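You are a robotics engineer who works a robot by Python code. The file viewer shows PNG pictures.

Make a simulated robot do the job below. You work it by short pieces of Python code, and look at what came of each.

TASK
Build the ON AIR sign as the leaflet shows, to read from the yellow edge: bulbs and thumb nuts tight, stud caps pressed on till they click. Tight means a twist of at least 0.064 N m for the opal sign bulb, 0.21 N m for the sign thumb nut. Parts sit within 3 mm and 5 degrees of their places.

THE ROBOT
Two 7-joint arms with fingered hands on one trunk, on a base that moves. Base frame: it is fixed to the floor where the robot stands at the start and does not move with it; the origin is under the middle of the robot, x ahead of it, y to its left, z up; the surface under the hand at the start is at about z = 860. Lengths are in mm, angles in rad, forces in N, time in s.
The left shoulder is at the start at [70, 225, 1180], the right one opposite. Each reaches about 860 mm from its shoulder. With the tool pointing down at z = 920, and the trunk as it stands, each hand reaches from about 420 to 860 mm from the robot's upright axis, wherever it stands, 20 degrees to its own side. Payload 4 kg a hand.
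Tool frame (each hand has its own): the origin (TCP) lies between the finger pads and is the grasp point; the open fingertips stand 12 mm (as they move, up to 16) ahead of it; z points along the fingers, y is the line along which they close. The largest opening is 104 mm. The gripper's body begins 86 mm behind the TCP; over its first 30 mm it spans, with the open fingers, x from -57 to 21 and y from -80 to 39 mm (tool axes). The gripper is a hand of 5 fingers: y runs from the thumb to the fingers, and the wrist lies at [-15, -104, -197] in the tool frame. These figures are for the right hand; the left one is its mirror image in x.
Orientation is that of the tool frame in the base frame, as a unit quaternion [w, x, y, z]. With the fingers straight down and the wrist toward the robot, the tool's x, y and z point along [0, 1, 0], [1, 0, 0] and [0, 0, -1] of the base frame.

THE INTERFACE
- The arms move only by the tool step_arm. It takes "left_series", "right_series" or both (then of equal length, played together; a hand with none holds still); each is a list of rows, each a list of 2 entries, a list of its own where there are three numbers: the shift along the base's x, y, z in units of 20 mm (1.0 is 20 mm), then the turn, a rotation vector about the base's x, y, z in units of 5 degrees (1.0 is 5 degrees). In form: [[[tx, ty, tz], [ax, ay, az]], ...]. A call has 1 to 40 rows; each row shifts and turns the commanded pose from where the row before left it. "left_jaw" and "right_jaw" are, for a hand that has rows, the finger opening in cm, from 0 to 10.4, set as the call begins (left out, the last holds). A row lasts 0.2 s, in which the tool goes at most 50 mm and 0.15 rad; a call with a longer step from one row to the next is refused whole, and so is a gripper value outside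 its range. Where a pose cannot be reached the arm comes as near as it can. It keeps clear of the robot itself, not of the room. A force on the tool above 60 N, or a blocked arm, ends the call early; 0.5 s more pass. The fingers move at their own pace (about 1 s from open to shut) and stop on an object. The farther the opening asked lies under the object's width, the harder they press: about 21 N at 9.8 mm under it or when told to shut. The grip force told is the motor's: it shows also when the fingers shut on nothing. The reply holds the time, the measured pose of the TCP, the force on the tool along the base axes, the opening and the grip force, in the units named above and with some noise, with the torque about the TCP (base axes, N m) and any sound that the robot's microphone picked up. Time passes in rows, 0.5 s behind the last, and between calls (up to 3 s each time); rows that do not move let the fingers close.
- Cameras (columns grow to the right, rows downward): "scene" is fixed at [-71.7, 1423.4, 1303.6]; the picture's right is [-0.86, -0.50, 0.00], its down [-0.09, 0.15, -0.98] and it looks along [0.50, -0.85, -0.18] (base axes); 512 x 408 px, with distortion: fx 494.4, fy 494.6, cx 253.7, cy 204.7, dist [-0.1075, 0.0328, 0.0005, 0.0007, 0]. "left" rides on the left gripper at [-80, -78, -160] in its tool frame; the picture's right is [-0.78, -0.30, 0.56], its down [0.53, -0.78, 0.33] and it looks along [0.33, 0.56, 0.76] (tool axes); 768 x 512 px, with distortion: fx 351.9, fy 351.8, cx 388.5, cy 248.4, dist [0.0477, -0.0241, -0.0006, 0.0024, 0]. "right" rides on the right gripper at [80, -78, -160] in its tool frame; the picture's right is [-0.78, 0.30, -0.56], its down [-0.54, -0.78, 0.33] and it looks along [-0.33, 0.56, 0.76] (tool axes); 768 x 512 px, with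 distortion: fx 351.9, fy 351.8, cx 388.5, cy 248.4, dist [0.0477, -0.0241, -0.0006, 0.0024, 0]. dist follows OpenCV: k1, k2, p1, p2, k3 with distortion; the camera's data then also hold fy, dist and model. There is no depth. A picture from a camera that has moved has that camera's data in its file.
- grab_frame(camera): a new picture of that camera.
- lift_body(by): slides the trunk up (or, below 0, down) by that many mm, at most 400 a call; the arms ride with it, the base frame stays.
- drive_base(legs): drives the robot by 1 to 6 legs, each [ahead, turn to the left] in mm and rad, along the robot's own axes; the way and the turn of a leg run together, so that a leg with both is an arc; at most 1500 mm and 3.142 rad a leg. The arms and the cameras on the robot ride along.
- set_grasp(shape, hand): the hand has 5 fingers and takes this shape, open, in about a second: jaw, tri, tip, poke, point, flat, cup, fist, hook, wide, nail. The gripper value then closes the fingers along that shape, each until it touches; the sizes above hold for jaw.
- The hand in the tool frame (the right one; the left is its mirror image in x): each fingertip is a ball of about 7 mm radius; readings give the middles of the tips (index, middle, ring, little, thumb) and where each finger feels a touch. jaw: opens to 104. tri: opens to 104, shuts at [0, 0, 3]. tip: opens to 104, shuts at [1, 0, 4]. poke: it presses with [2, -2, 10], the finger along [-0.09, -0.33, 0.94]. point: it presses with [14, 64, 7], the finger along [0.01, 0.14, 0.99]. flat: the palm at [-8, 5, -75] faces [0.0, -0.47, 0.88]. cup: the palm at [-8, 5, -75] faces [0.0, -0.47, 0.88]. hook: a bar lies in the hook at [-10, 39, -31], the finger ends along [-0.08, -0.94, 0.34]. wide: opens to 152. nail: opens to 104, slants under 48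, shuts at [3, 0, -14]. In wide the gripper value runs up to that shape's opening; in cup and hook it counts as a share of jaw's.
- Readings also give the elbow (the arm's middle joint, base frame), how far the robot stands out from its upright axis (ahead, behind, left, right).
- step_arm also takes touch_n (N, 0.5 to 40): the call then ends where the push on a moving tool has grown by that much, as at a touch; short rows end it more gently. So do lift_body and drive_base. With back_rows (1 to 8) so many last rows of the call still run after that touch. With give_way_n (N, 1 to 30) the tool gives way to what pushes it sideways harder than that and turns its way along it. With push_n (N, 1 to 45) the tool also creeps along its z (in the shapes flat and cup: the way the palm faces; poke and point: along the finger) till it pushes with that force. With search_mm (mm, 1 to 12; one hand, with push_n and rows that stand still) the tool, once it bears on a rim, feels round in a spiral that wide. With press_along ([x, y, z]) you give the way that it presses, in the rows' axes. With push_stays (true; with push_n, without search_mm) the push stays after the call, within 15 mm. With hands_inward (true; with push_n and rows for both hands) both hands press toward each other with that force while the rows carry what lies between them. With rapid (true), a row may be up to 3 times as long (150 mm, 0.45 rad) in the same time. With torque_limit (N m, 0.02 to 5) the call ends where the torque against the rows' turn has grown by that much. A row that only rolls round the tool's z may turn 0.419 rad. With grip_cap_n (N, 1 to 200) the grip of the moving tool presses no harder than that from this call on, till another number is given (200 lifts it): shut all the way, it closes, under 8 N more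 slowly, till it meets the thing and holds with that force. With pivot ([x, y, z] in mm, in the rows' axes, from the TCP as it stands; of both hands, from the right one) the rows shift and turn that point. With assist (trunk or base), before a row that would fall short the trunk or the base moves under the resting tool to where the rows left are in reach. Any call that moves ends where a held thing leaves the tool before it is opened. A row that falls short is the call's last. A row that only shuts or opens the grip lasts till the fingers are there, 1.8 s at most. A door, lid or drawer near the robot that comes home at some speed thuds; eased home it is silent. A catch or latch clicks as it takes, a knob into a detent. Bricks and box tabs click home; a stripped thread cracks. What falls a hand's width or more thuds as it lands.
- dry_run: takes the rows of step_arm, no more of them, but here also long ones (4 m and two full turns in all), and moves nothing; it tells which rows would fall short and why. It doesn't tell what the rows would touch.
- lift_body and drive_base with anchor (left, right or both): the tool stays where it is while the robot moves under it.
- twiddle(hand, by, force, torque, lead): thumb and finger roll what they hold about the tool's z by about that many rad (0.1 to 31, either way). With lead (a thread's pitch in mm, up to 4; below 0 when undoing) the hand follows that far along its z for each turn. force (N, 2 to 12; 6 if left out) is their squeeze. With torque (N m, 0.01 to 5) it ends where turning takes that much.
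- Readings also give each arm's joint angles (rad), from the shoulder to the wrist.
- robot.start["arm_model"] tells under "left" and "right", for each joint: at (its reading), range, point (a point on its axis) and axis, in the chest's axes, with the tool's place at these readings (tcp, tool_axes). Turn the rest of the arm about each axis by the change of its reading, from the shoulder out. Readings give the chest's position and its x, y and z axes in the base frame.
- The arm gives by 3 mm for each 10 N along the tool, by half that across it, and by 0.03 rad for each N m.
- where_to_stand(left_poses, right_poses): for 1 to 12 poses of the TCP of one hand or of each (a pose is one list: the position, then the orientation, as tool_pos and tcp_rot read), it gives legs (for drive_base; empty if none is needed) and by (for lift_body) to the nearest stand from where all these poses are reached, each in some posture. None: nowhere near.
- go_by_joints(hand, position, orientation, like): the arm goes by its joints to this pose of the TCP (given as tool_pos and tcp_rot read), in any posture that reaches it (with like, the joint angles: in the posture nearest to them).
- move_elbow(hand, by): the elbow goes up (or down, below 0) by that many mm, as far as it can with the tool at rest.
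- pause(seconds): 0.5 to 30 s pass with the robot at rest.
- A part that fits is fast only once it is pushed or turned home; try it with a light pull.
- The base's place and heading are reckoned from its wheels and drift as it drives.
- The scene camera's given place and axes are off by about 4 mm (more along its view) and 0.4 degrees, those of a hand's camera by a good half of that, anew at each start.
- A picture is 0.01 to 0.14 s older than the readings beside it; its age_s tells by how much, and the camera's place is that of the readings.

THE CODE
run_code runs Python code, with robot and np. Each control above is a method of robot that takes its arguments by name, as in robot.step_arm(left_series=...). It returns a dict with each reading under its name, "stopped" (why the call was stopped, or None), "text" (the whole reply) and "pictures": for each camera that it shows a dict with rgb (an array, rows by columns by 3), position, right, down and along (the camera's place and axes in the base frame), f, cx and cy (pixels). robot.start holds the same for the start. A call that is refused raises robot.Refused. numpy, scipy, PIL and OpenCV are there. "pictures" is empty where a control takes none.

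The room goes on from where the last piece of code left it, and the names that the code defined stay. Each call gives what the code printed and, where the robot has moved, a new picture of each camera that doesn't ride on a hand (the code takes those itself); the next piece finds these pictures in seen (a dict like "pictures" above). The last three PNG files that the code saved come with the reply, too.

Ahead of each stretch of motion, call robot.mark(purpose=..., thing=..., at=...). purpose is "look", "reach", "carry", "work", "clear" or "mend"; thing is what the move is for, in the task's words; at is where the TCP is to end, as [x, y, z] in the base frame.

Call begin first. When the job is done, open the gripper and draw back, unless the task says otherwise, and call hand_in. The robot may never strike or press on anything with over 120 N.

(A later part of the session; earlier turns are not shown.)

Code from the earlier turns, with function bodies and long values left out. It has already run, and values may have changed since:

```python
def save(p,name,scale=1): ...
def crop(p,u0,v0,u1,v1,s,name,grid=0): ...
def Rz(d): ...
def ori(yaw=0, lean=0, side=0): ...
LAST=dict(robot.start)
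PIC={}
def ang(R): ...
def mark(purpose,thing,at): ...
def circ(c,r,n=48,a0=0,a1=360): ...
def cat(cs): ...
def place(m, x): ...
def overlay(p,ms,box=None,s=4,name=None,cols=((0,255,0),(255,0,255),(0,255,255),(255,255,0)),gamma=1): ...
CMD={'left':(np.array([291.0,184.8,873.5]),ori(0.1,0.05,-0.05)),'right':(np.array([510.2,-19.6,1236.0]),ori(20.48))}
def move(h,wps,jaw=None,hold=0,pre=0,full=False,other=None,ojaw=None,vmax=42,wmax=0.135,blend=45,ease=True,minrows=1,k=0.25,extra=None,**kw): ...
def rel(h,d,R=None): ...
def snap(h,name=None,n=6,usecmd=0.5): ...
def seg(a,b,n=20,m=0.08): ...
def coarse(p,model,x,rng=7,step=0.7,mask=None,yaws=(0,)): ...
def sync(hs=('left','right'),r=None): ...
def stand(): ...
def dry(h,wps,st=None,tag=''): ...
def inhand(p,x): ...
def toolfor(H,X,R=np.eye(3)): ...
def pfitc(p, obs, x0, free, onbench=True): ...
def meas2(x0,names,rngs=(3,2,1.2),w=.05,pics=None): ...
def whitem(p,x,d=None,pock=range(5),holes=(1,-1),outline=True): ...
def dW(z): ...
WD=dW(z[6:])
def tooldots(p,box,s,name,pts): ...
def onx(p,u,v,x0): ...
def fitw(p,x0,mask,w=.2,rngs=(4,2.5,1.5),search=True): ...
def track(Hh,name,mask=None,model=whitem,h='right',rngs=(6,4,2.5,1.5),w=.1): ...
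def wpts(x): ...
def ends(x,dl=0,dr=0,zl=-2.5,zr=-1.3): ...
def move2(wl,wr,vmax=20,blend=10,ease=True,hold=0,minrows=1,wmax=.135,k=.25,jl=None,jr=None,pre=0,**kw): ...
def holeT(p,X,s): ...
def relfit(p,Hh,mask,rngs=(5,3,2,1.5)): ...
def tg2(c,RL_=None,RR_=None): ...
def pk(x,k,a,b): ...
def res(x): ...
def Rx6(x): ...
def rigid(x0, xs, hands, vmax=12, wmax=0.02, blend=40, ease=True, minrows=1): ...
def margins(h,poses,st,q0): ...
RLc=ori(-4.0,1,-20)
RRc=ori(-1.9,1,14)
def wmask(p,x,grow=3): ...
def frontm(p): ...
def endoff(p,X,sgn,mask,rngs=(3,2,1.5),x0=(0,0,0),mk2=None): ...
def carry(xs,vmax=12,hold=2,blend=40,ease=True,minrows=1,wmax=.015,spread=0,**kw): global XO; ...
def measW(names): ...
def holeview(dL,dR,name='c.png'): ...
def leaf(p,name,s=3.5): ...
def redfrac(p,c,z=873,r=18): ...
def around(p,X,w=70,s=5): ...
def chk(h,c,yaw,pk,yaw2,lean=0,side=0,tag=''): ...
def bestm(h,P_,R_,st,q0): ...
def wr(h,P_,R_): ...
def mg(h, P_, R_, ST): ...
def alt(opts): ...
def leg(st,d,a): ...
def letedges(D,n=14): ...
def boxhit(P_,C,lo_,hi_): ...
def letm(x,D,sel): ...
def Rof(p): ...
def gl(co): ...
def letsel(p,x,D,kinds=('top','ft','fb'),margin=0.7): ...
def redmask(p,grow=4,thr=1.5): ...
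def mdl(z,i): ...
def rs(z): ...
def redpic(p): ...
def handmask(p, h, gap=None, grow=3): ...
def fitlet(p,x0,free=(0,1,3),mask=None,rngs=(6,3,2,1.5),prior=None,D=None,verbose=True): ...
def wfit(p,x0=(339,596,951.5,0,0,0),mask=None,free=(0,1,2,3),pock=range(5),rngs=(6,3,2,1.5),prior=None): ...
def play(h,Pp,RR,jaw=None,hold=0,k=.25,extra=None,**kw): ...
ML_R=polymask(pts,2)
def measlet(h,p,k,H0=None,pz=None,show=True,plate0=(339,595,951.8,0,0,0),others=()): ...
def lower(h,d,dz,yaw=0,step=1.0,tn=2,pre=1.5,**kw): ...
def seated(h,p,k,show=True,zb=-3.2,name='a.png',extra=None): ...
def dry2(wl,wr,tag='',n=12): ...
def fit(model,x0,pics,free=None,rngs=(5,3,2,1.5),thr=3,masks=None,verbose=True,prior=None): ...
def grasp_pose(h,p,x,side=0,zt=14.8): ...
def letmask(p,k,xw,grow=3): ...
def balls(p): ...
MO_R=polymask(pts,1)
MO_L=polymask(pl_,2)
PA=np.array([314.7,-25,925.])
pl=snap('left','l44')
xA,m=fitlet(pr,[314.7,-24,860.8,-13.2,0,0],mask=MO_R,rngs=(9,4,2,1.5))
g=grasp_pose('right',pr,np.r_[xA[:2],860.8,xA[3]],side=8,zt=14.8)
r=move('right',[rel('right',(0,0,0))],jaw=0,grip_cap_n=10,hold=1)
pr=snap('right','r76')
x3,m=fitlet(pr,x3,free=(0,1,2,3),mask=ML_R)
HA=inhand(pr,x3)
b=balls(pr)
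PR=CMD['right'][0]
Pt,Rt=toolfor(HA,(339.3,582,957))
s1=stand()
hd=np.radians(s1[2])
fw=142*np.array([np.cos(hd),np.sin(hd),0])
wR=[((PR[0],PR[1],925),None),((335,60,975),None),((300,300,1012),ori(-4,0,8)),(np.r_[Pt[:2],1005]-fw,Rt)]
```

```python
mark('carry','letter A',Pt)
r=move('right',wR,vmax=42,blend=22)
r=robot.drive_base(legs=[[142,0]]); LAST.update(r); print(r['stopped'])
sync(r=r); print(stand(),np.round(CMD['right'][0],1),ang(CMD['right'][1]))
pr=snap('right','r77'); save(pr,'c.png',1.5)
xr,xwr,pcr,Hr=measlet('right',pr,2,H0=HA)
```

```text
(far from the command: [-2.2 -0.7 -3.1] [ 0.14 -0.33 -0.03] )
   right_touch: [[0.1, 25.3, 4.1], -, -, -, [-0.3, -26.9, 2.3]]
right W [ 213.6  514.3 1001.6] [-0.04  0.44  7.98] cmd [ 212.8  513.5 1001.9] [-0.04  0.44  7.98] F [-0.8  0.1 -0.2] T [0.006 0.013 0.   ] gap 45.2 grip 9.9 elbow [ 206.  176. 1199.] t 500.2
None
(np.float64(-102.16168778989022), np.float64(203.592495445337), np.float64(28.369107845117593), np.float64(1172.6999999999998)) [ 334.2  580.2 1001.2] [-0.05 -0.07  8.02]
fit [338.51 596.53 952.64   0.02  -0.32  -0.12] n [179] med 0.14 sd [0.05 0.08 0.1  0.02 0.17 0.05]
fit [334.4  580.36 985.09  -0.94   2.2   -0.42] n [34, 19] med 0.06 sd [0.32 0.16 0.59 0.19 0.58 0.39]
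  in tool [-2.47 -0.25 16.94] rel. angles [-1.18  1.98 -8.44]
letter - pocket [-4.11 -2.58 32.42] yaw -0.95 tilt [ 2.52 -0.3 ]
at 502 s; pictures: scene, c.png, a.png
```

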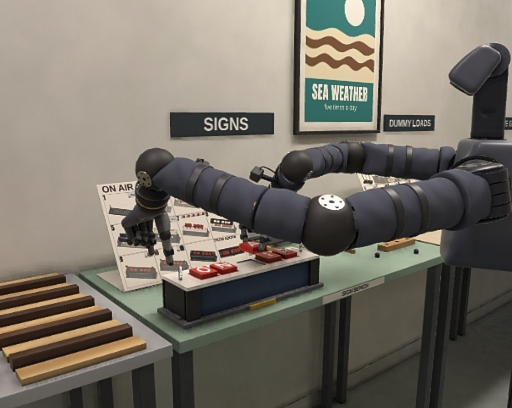

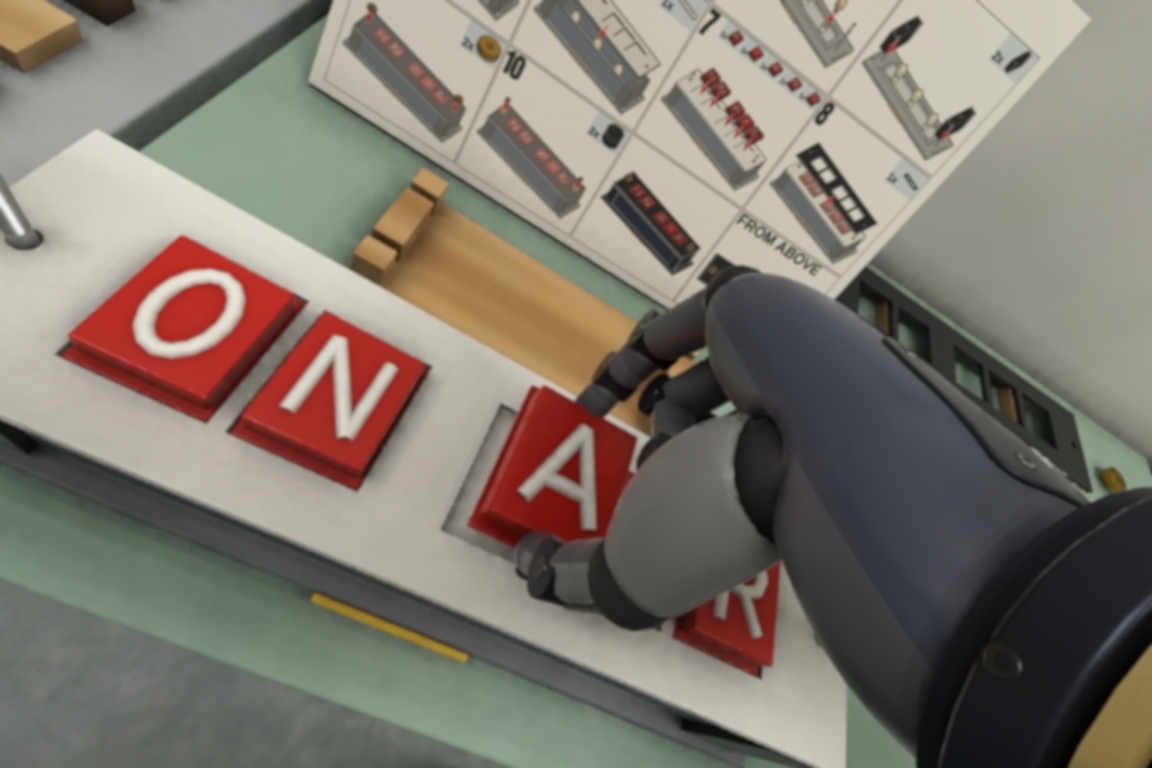

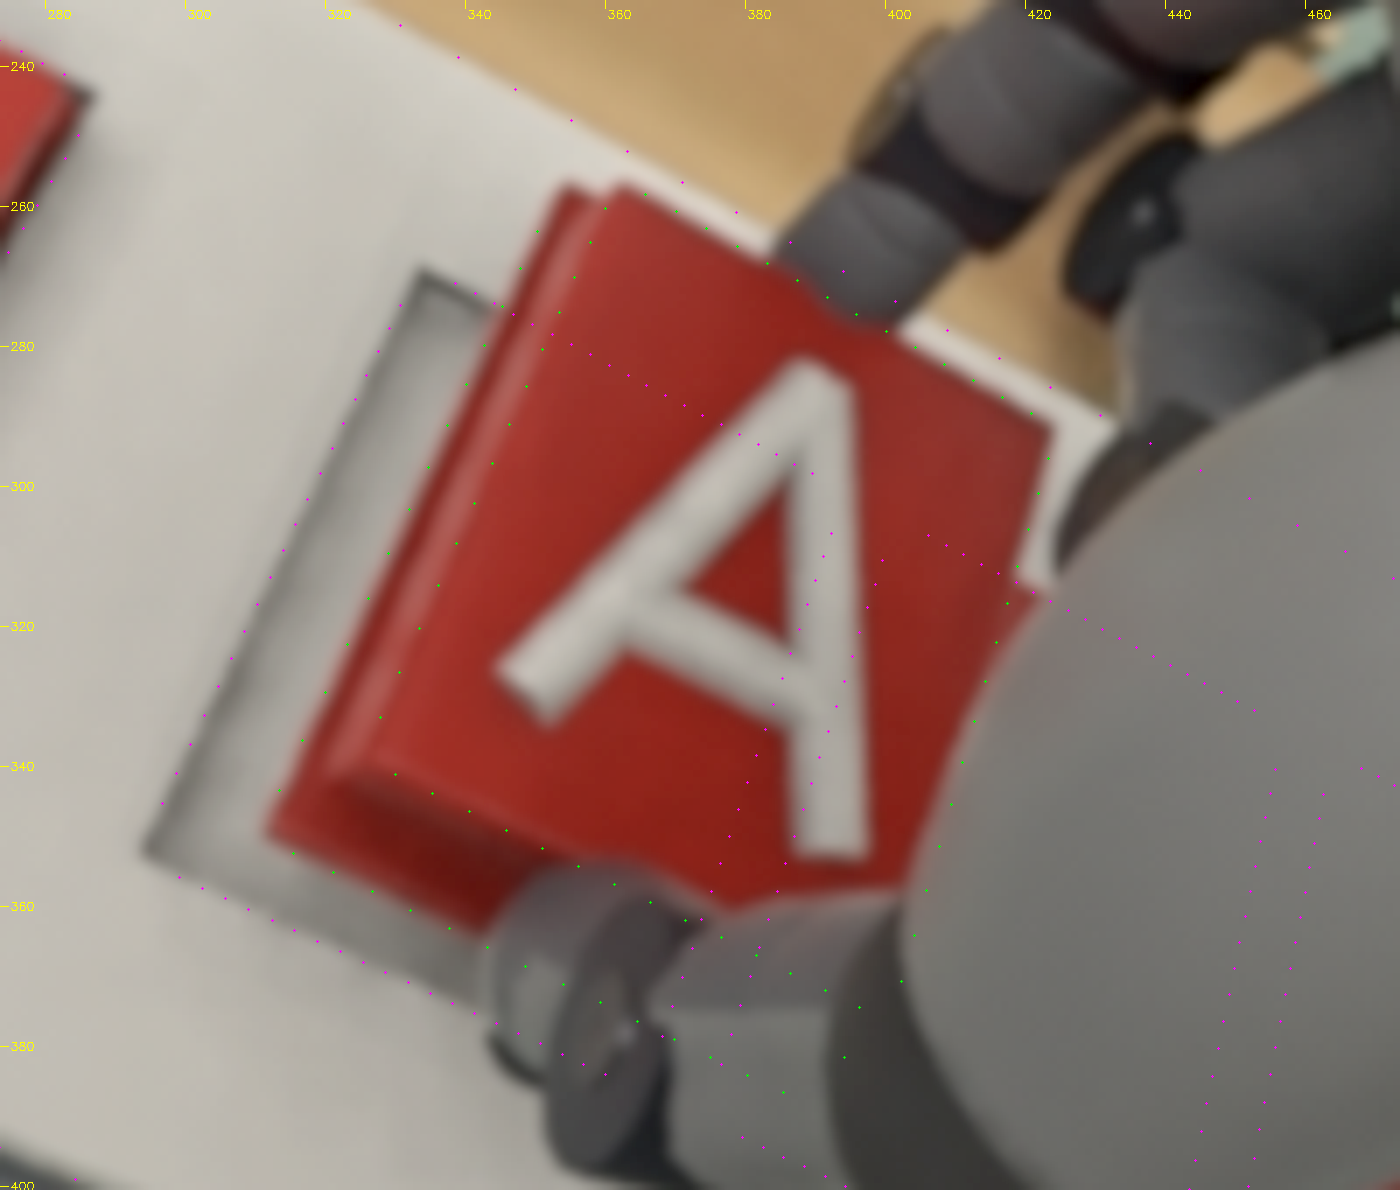

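```python
P0,R0=CMD['right']; R1=Rz(0.4)@R0
r=move('right',[(P0+[4.5,2.3,-14],R1),(P0+[4.5,2.3,-29.5],R1)],vmax=12,blend=6,hold=2)
pr=snap('right','r78')
xr,xwr,pcr,Hr=measlet('right',pr,2,H0=(np.array([-1.8,-0.8,15.6]),HA[1]))
```

```text
right_touch: [[-0.3, 24.6, 4.0], -, -, -, [1.0, -26.5, 2.8]]
right W [337.3 583.2 974.5] [ 0.58 -0.05  8.08] cmd [338.3 582.5 972.4] [ 0.41 -0.06  8.03] F [-0.6 -0.6  0. ] T [-0.015 -0.016 -0.02 ] gap 45.2 grip 9.9 elbow [ 324.  243. 1184.] t 503.4
fit [337.46 597.23 953.51   0.16  -0.05  -0.07] n [90] med 0.13 sd [0.06 0.31 0.33 0.04 0.2  0.14]
fit [336.31 583.96 959.    -0.29   1.75   0.9 ] n [33, 19] med 0.15 sd [0.37 0.16 0.62 0.22 0.68 0.47]
  in tool [-1.37 -0.95 15.44] rel. angles [-1.11  1.57 -7.18]
letter - pocket [-1.19  0.32  5.47] yaw -0.45 tilt [1.8  0.97]
at 503 s; pictures: scene, a.png
```

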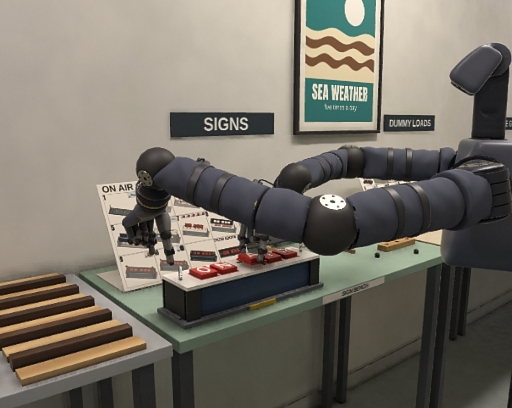

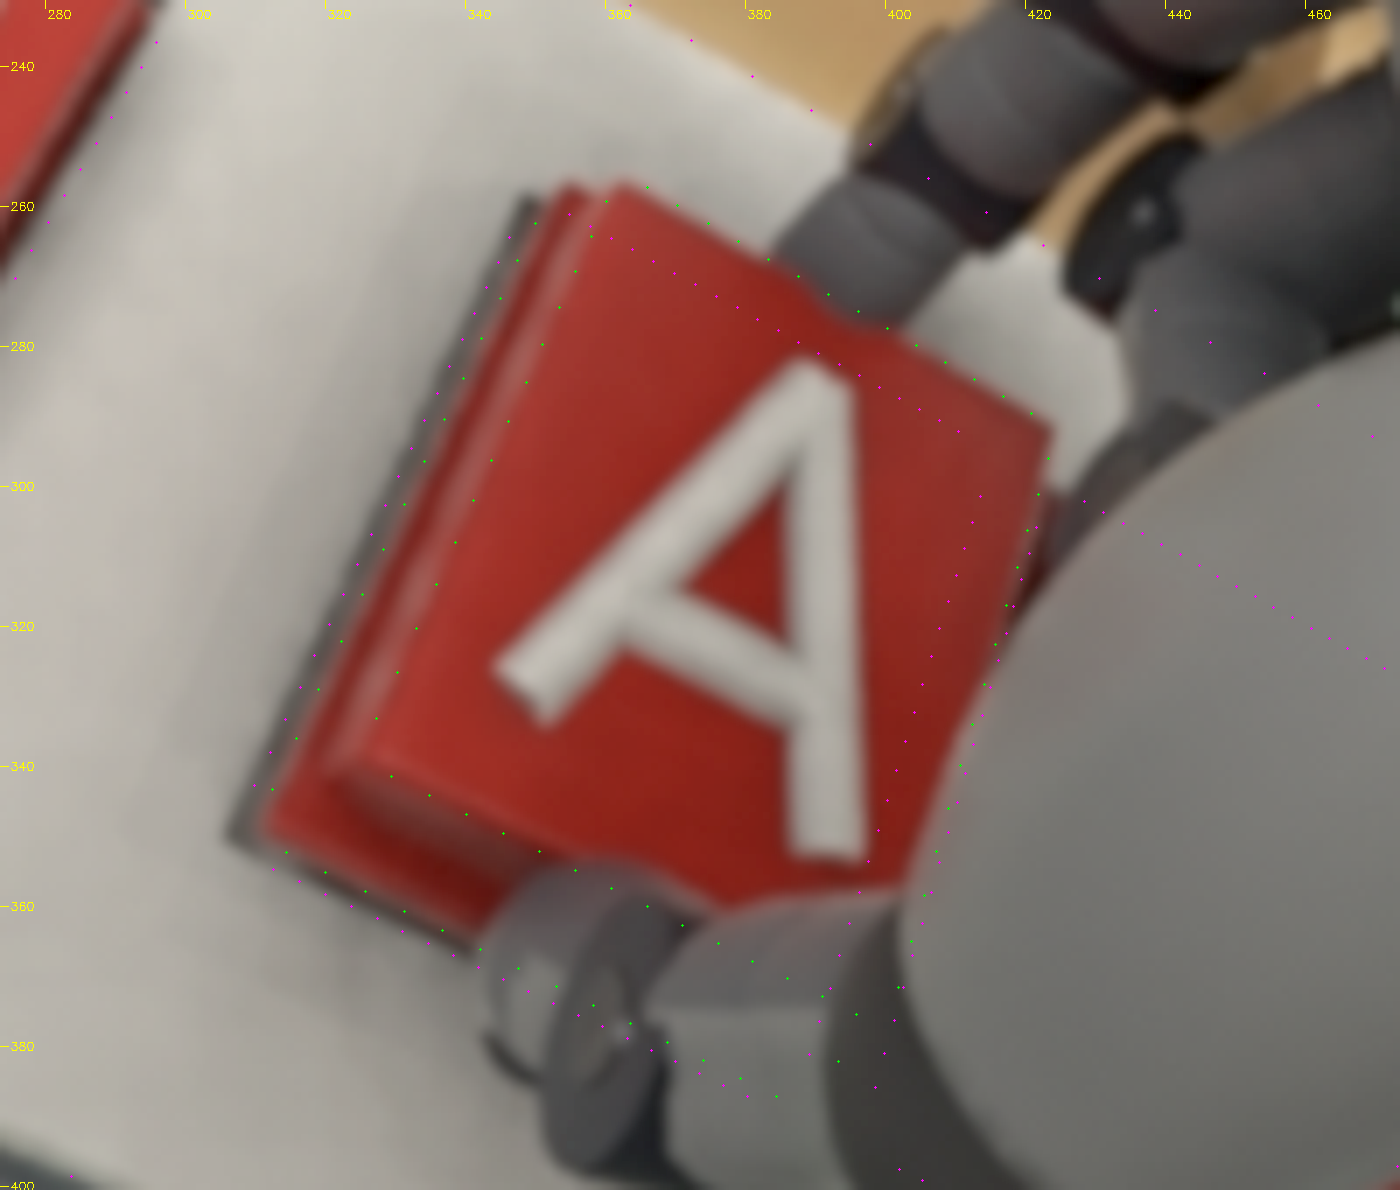

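```python
mark('carry','letter A',(339,583,965))
r=lower('right',(1.0,-0.2),11.5,pre=2.2,step=0.9,tn=2.5)
pr=snap('right','r79')
xr,xwr,pcr,Hr=measlet('right',pr,2,H0=(Hr[0],HA[1]))
```

```text
right_touch: [[0.7, 25.3, 4.1], -, -, -, [0.1, -27.3, 2.9]]
   stopped in row 12 (right hand): the force on the tool changed by as much as was asked; the commanded pose now lies on the row's line, as far along as the tool got
right W [337.5 581.4 965. ] [ 0.55 -0.03  8.02] cmd [339.  582.1 965.3] [ 0.44 -0.05  8.03] F [0.3 0.2 1.3] T [ 0.004 -0.009 -0.01 ] gap 45.1 grip 9.5 elbow [ 324.  241. 1178.] t 506.4
fit [336.93 595.69 953.01   0.11  -0.    -0.25] n [77] med 0.06 sd [0.06 0.31 0.3  0.04 0.17 0.12]
fit [335.31 582.08 953.87  -1.27   7.99  -8.89] n [32, 15] med 0.14 sd [0.62 0.25 1.22 0.33 1.41 0.5 ]
  in tool [-0.87 -2.22 11.07] rel. angles [ -2.92   7.62 -16.97]
letter - pocket [-1.65 -0.02  0.81] yaw -1.38 tilt [ 7.99 -8.64]
at 506 s; pictures: scene, a.png
```

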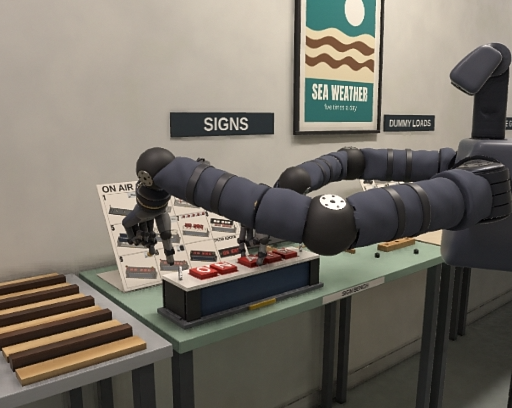

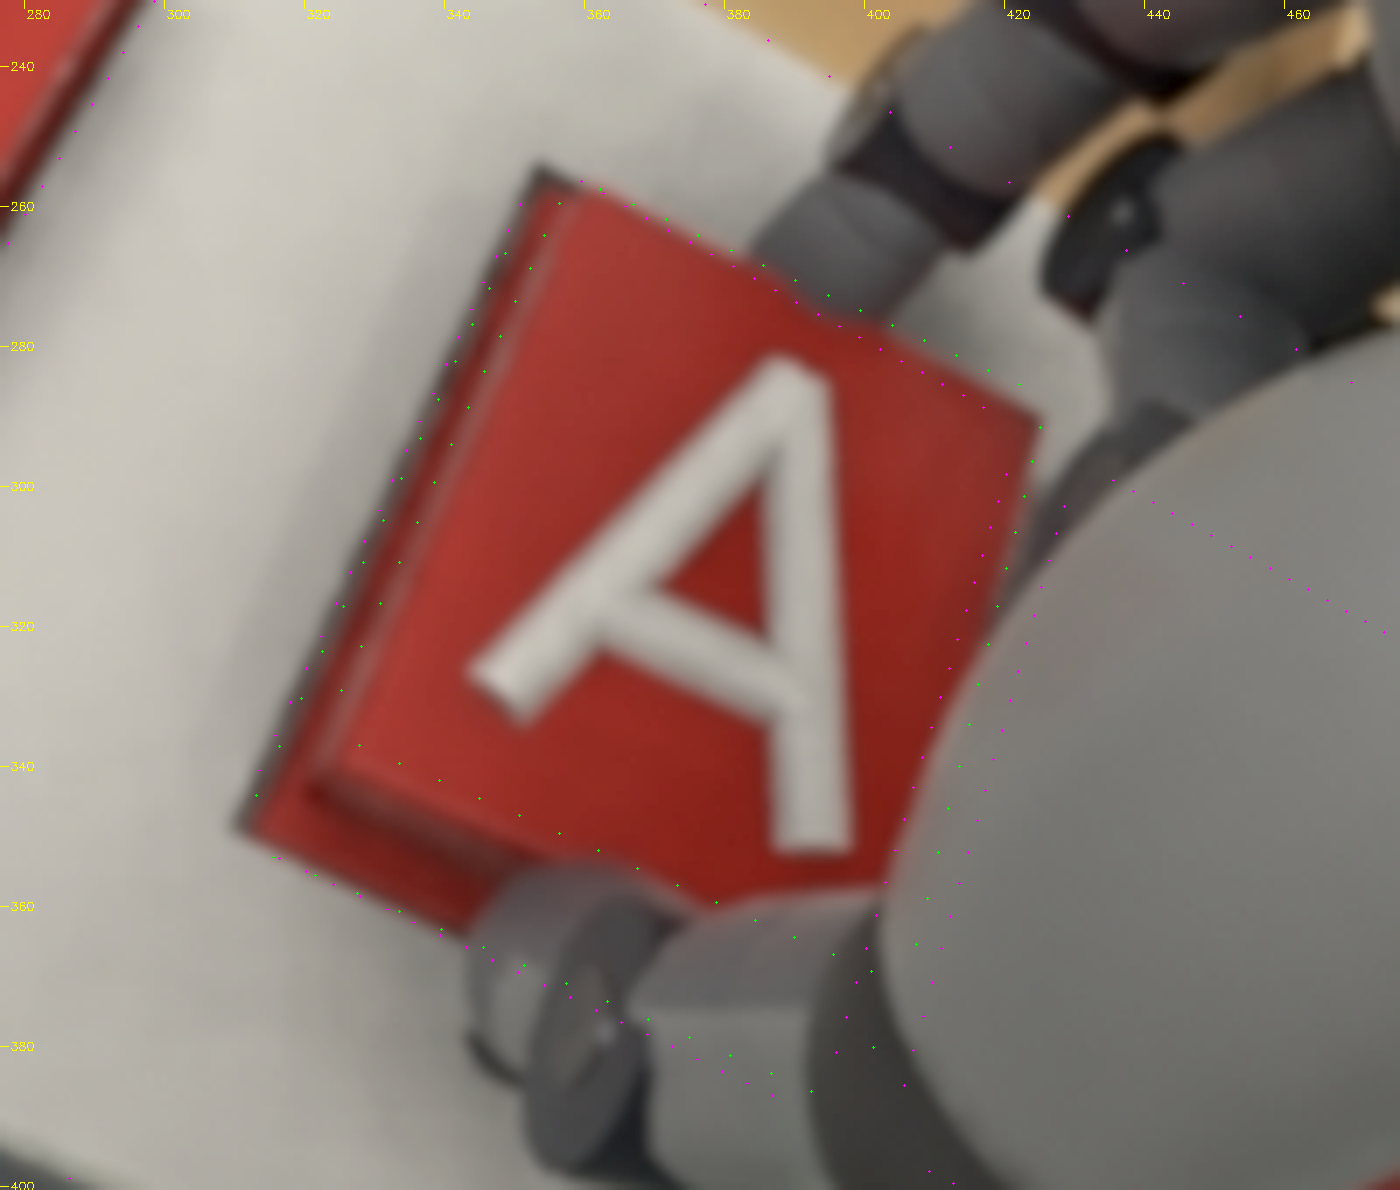

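```python
r=lower('right',(0.3,1.1),1.6,pre=0.0,step=0.4,tn=3)
pr=snap('right','r80'); pl=snap('left','l45'); crop(pl,560,40,768,240,6,'b.png',20)
xr,xwr,pcr,Hr2=measlet('right',pr,2,H0=(np.array([-1.4,-0.9,15.2]),HA[1]))
```

```text
right_touch: [[0.0, 24.6, 4.5], -, -, -, [0.3, -27.3, 3.1]]
right W [338.3 583.7 965.6] [0.59 0.03 8.05] cmd [339.  583.1 963.9] [ 0.48 -0.03  8.03] F [ 0.2 -0.6 -0.3] T [-0.026  0.012  0.02 ] gap 45.1 grip 9.8 elbow [ 325.  241. 1176.] t 507.7
fit [337.42 597.26 954.31   0.14  -0.    -0.22] n [77] med 0.06 sd [0.06 0.31 0.3  0.04 0.17 0.12]
fit [338.37 583.58 948.99   0.22   1.05  -0.54] n [32, 19] med 0.13 sd [0.42 0.2  0.88 0.23 0.64 0.48]
  in tool [-2.44  0.02 16.44] rel. angles [-0.51  1.02 -8.59]
letter - pocket [ 0.92 -0.09 -5.37] yaw 0.08 tilt [ 1.06 -0.32]
at 508 s; pictures: scene, b.png, a.png
```

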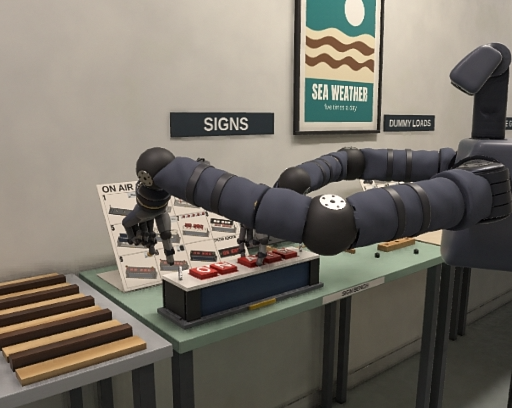

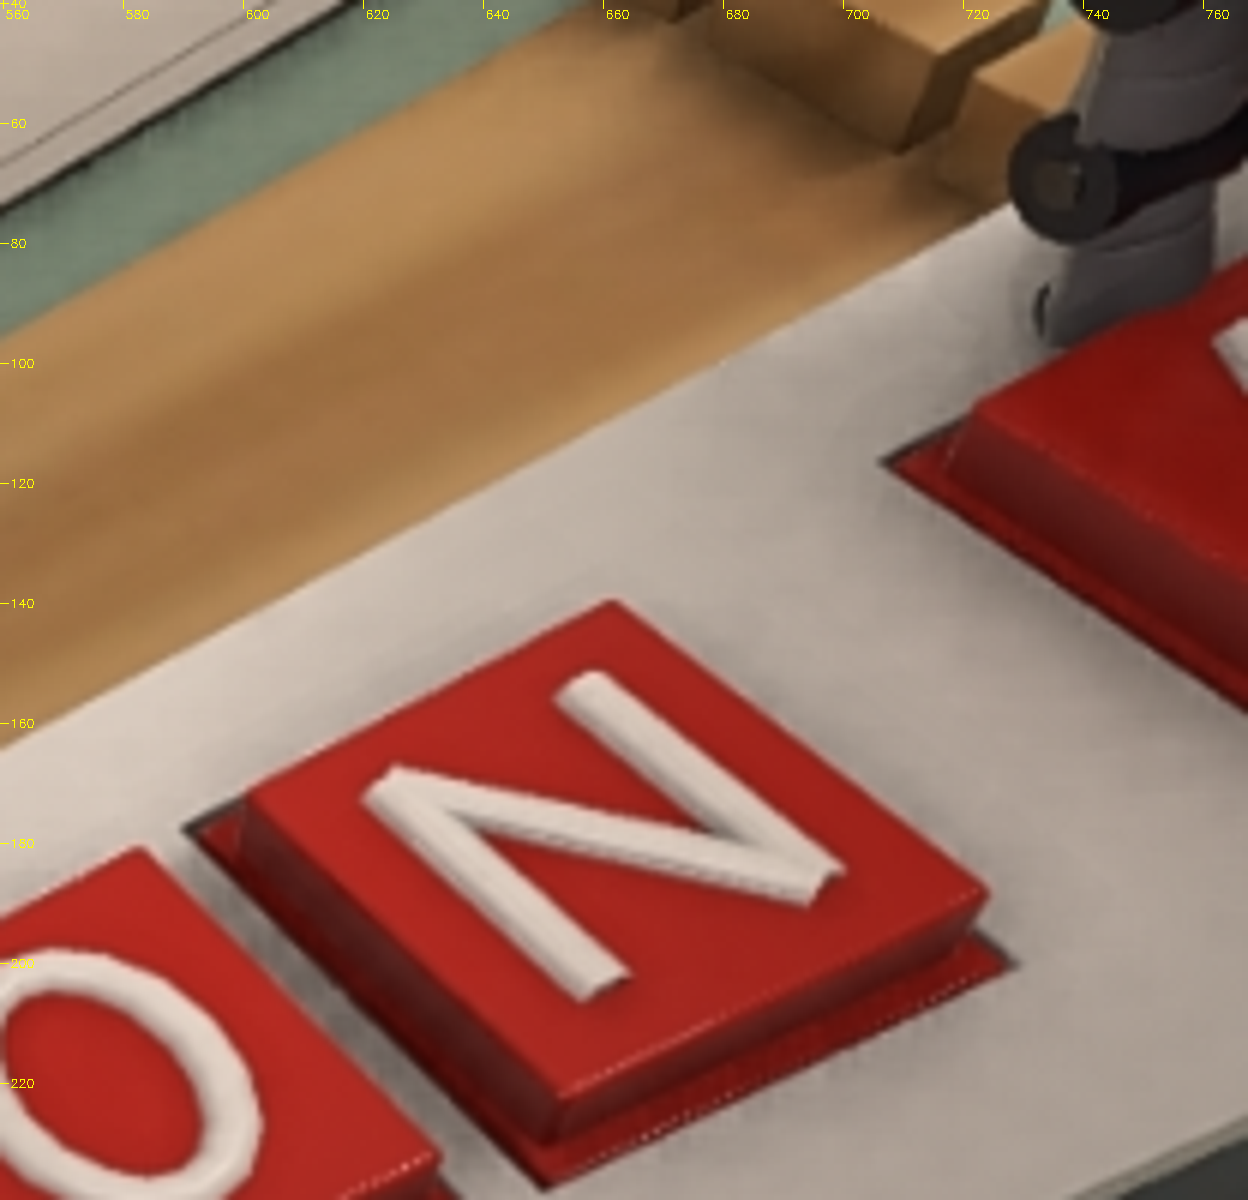

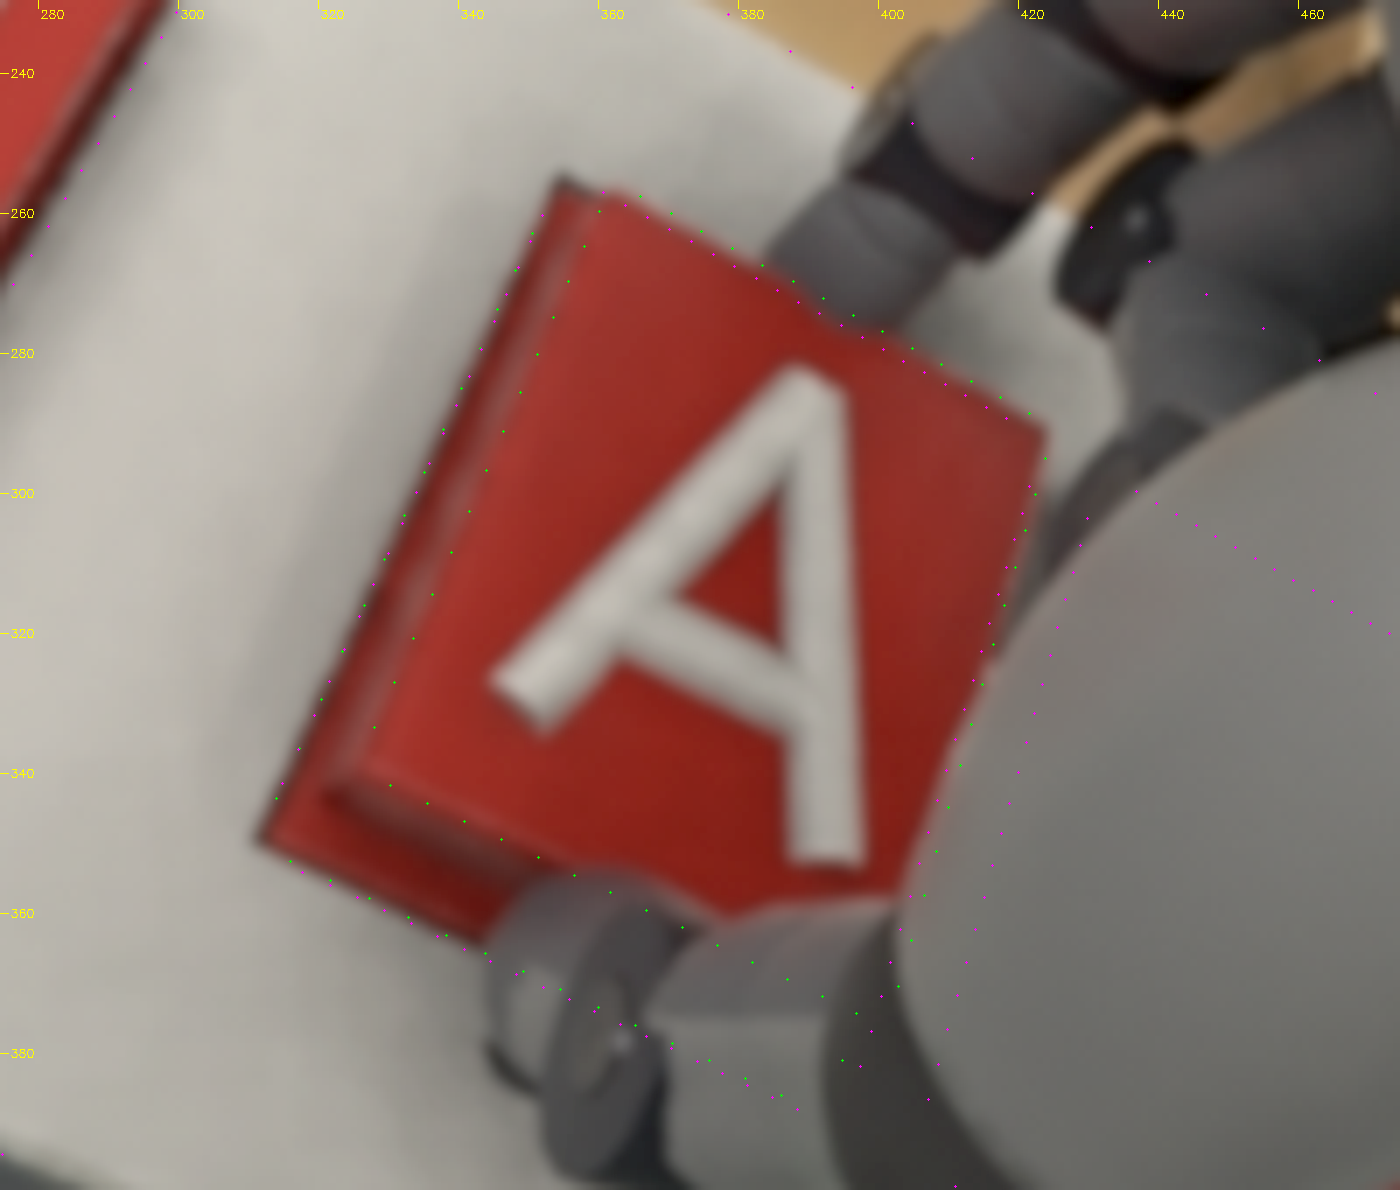

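```python
print(ang(RLc),ang(RRc))
BD=dict(WD); BD.update(pw=23.5,ph=28.,t=7.)
xB0=np.array([717,154.5,882,0,0,0.])
for k,nm in (('r69','a.png'),('r70','b.png'),('l36','c.png')):
    p=PIC[k]; overlay(p,[whitem(p,xB0,BD)],[0,0,400,320] if k[0]=='r' else [250,0,650,300],3.8,nm,gamma=.6)
```

```text
[ -4.   1. -20.] [-1.9  1.  14. ]
at 508 s; pictures: a.png, b.png, c.png
```

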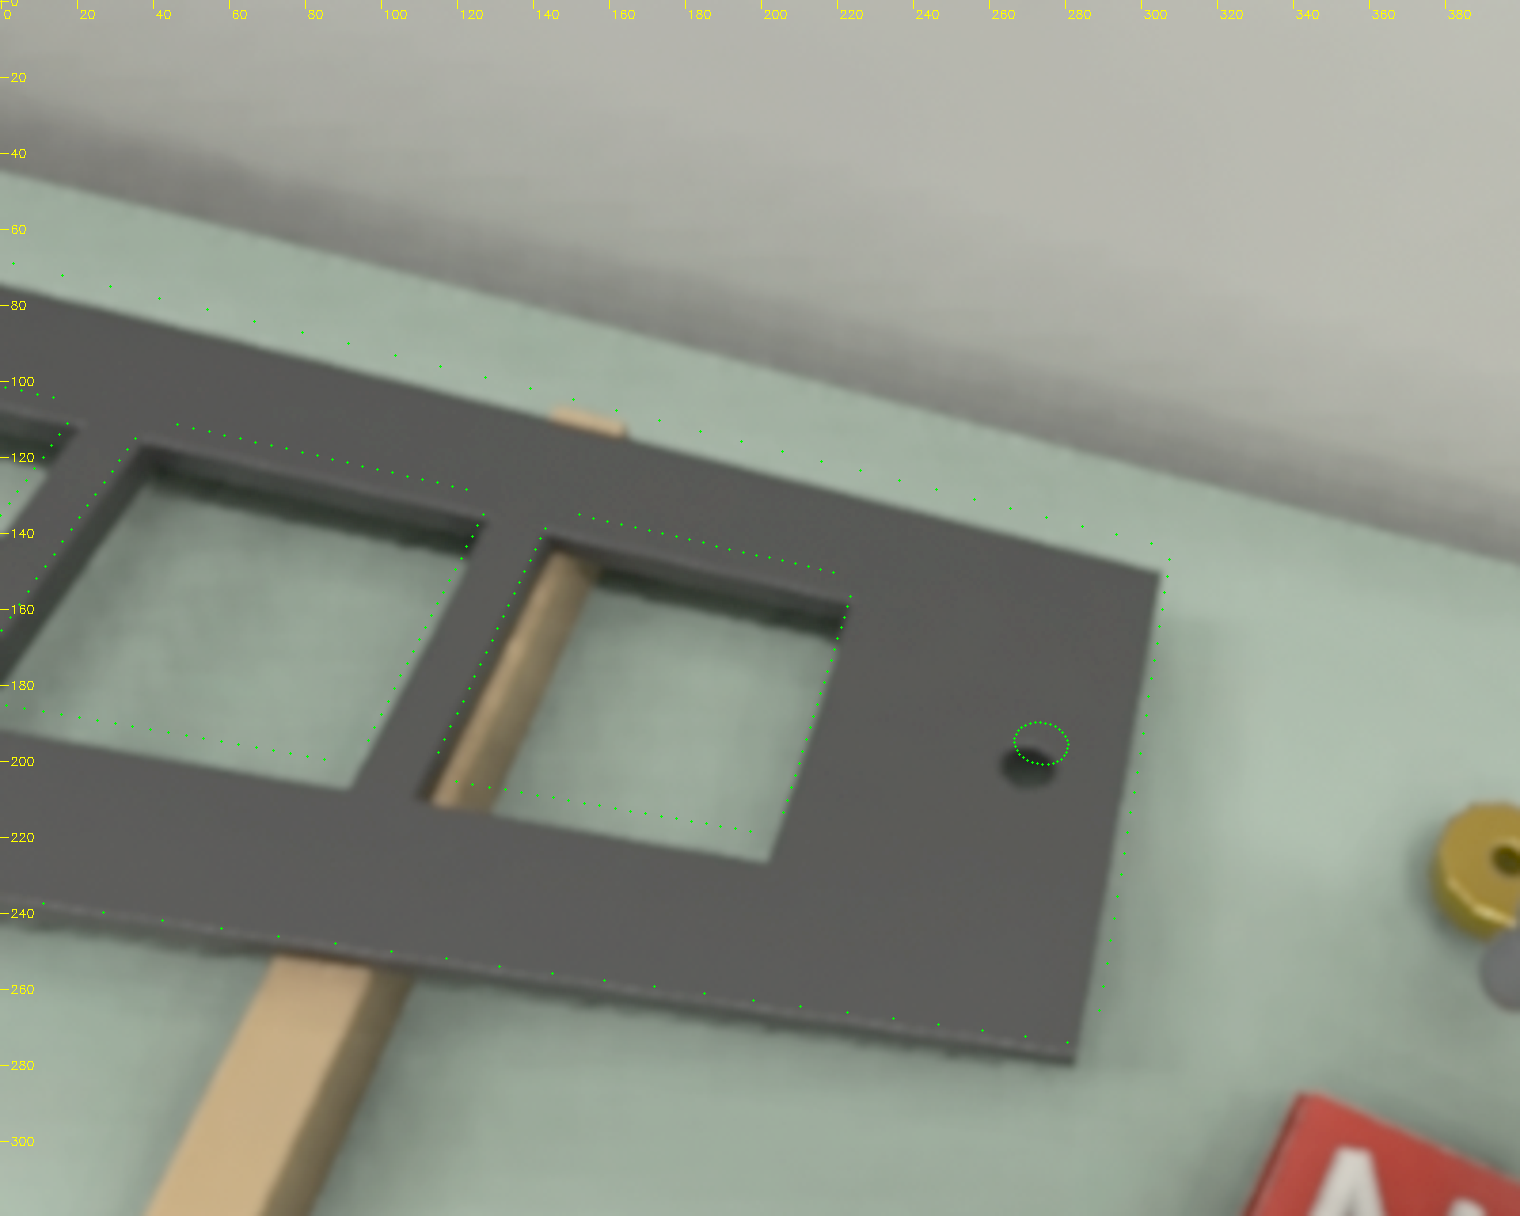

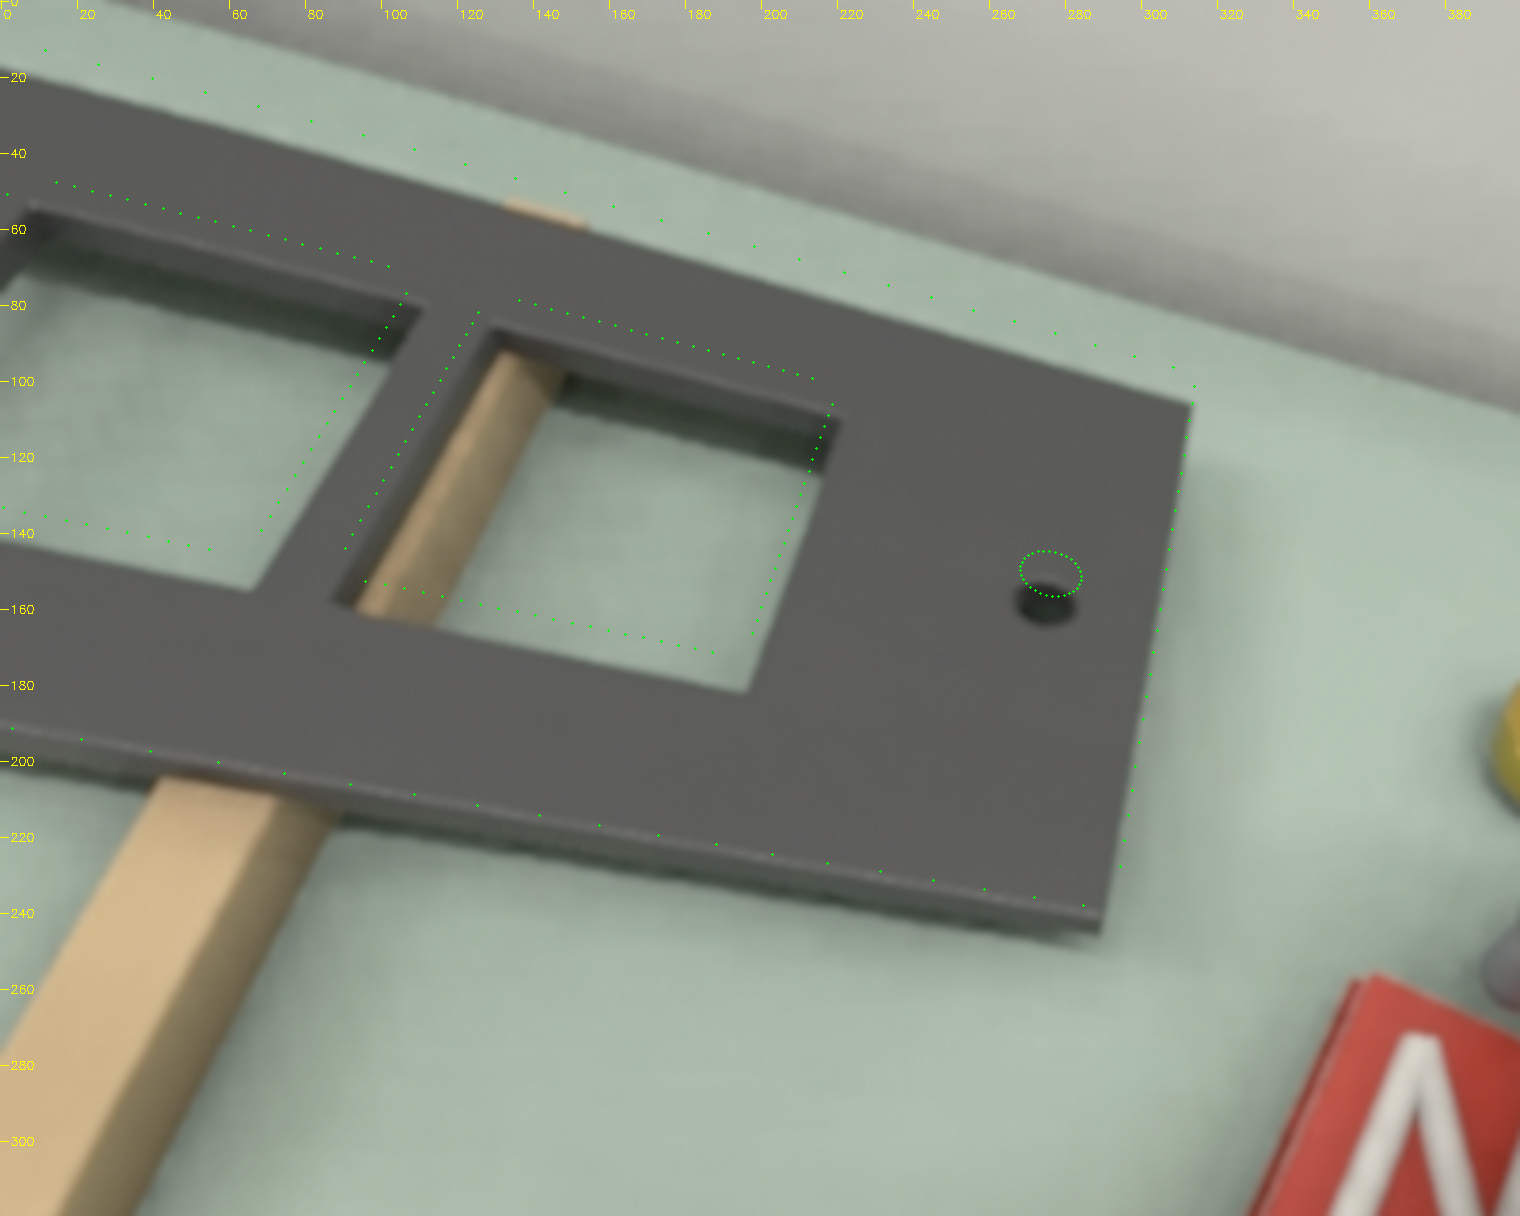

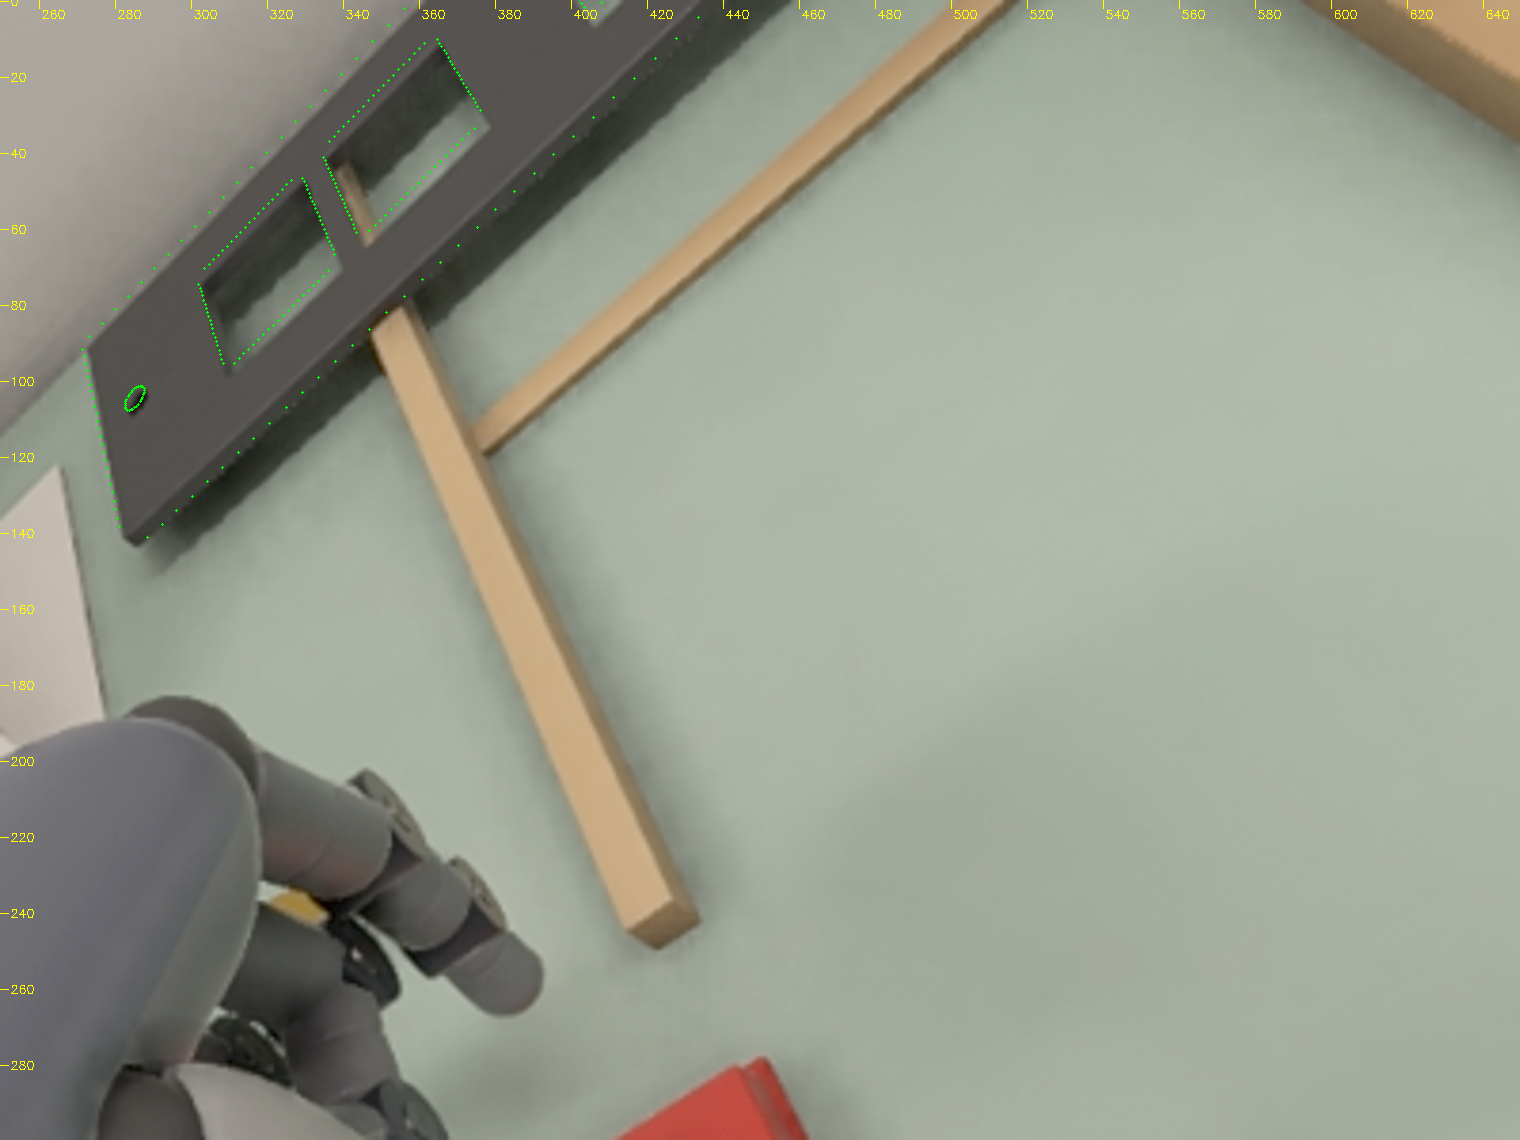

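```python
def blackm(p,x,d=None,xv=None,pock=range(5),holes=(1,-1)):
    d=d or BD; xv=x if xv is None else xv; c=Rx6(xv).T@(p['position']-np.array(xv[:3])); hw,hl,t=d['hw'],d['hl'],d['t']; cs=[]
    for s in(-1,1):
        cs.append(seg((s*hw,-hl,-t*(c[0]*s>hw)),(s*hw,hl,-t*(c[0]*s>hw)),60,.01))
        cs.append(seg((-hw,s*hl,-t*(c[1]*s>hl)),(hw,s*hl,-t*(c[1]*s>hl)),24,.04))
        for k in pock:
            o=d['o'][k]; z=-t*((c[0]-s*d['ph'])*s<0); cs.append(seg((s*d['ph'],o-d['pw'],z),(s*d['ph'],o+d['pw'],z),12,.15))
            z=-t*((c[1]-o-s*d['pw'])*s<0); cs.append(seg((-d['ph'],o+s*d['pw'],z),(d['ph'],o+s*d['pw'],z),12,.15))
    for s in holes: cs.append(circ((0,s*d['hs'],0),d['r'],24))
    return place(cat(cs),x)
def bright(p,g=.6):
    q={k:p[k] for k in ('position','right','down','along','f','fy','cx','cy','dist','tp','tR') if k in p}; q['rgb']=(255*(p['rgb']/255.)**g).astype(np.uint8); return q
BD['t']=4.; BD['ph']=27.5; BD['pw']=23.
kk=['r69','r70','r71','l36','l37']; PP_=[bright(PIC[k]) for k in kk]; mk=[MO_R,MO_R,MO_R,MO_L,MO_L]
XS=[]
for p,m_ in zip(PP_,mk):
    s_,x_,f_=coarse(p,lambda x:blackm(p,x),np.array([716,154.5,879,0,0,0.]),rng=5,step=1,mask=m_)
    XS.append(fit(lambda x,i:blackm(p,x,xv=x_),x_,[p],free=(0,1,2,3),masks=[m_],rngs=(4,3,2),thr=2))
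def mdl(z,i):
    d=dict(BD); d.update(t=z[0],pw=z[1],ph=z[2],r=z[3]); return blackm(PP_[i],np.r_[z[4+4*i:8+4*i],0,0],d,xv=XS[i])
z=fit(mdl,np.r_[4,23,27.5,4.5,np.concatenate([x[:4] for x in XS])],PP_,masks=mk,rngs=(2.5,1.5,1.5),thr=2)
overlay(PP_[1],[mdl(z,1)],[0,0,400,320],3.8,'a.png'); overlay(PP_[3],[mdl(z,3)],[250,0,550,240],5,'b.png')
```

```text
fit [714.86 156.15 878.77  -0.59   0.     0.  ] n [168] med 0.19 sd [0.19 0.07 0.2  0.07]
fit [714.92 154.75 878.43  -0.55   0.     0.  ] n [149] med 0.27 sd [0.23 0.06 0.18 0.08]
fit [714.89 154.9  879.85  -0.49   0.     0.  ] n [145] med 0.26 sd [0.24 0.06 0.18 0.08]
fit [709.78 154.13 881.55  -1.06   0.     0.  ] n [175] med 0.24 sd [0.85 0.18 0.34 0.2 ]
fit [713.7  155.2  878.79  -1.02   0.     0.  ] n [141] med 0.25 sd [1.56 0.6  0.61 0.23]
fit [  5.74  24.2   28.3    4.24 716.06 156.14 878.03  -0.66 716.27 154.74 877.94  -0.67 716.35 154.86 879.4   -0.67 715.04 155.4  879.7   -0.76 715.34 155.31
 878.66  -0.79] n [194, 168, 165, 179, 143] med 0.11 sd [0.08 0.04 0.05 0.05 0.18 0.07 0.18 0.06 0.17 0.05 0.11 0.05 0.16 0.06 0.12 0.06 0.64 0.17 0.29 0.14 0.89 0.27 0.32 0.19]
at 508 s; pictures: a.png, b.png
```

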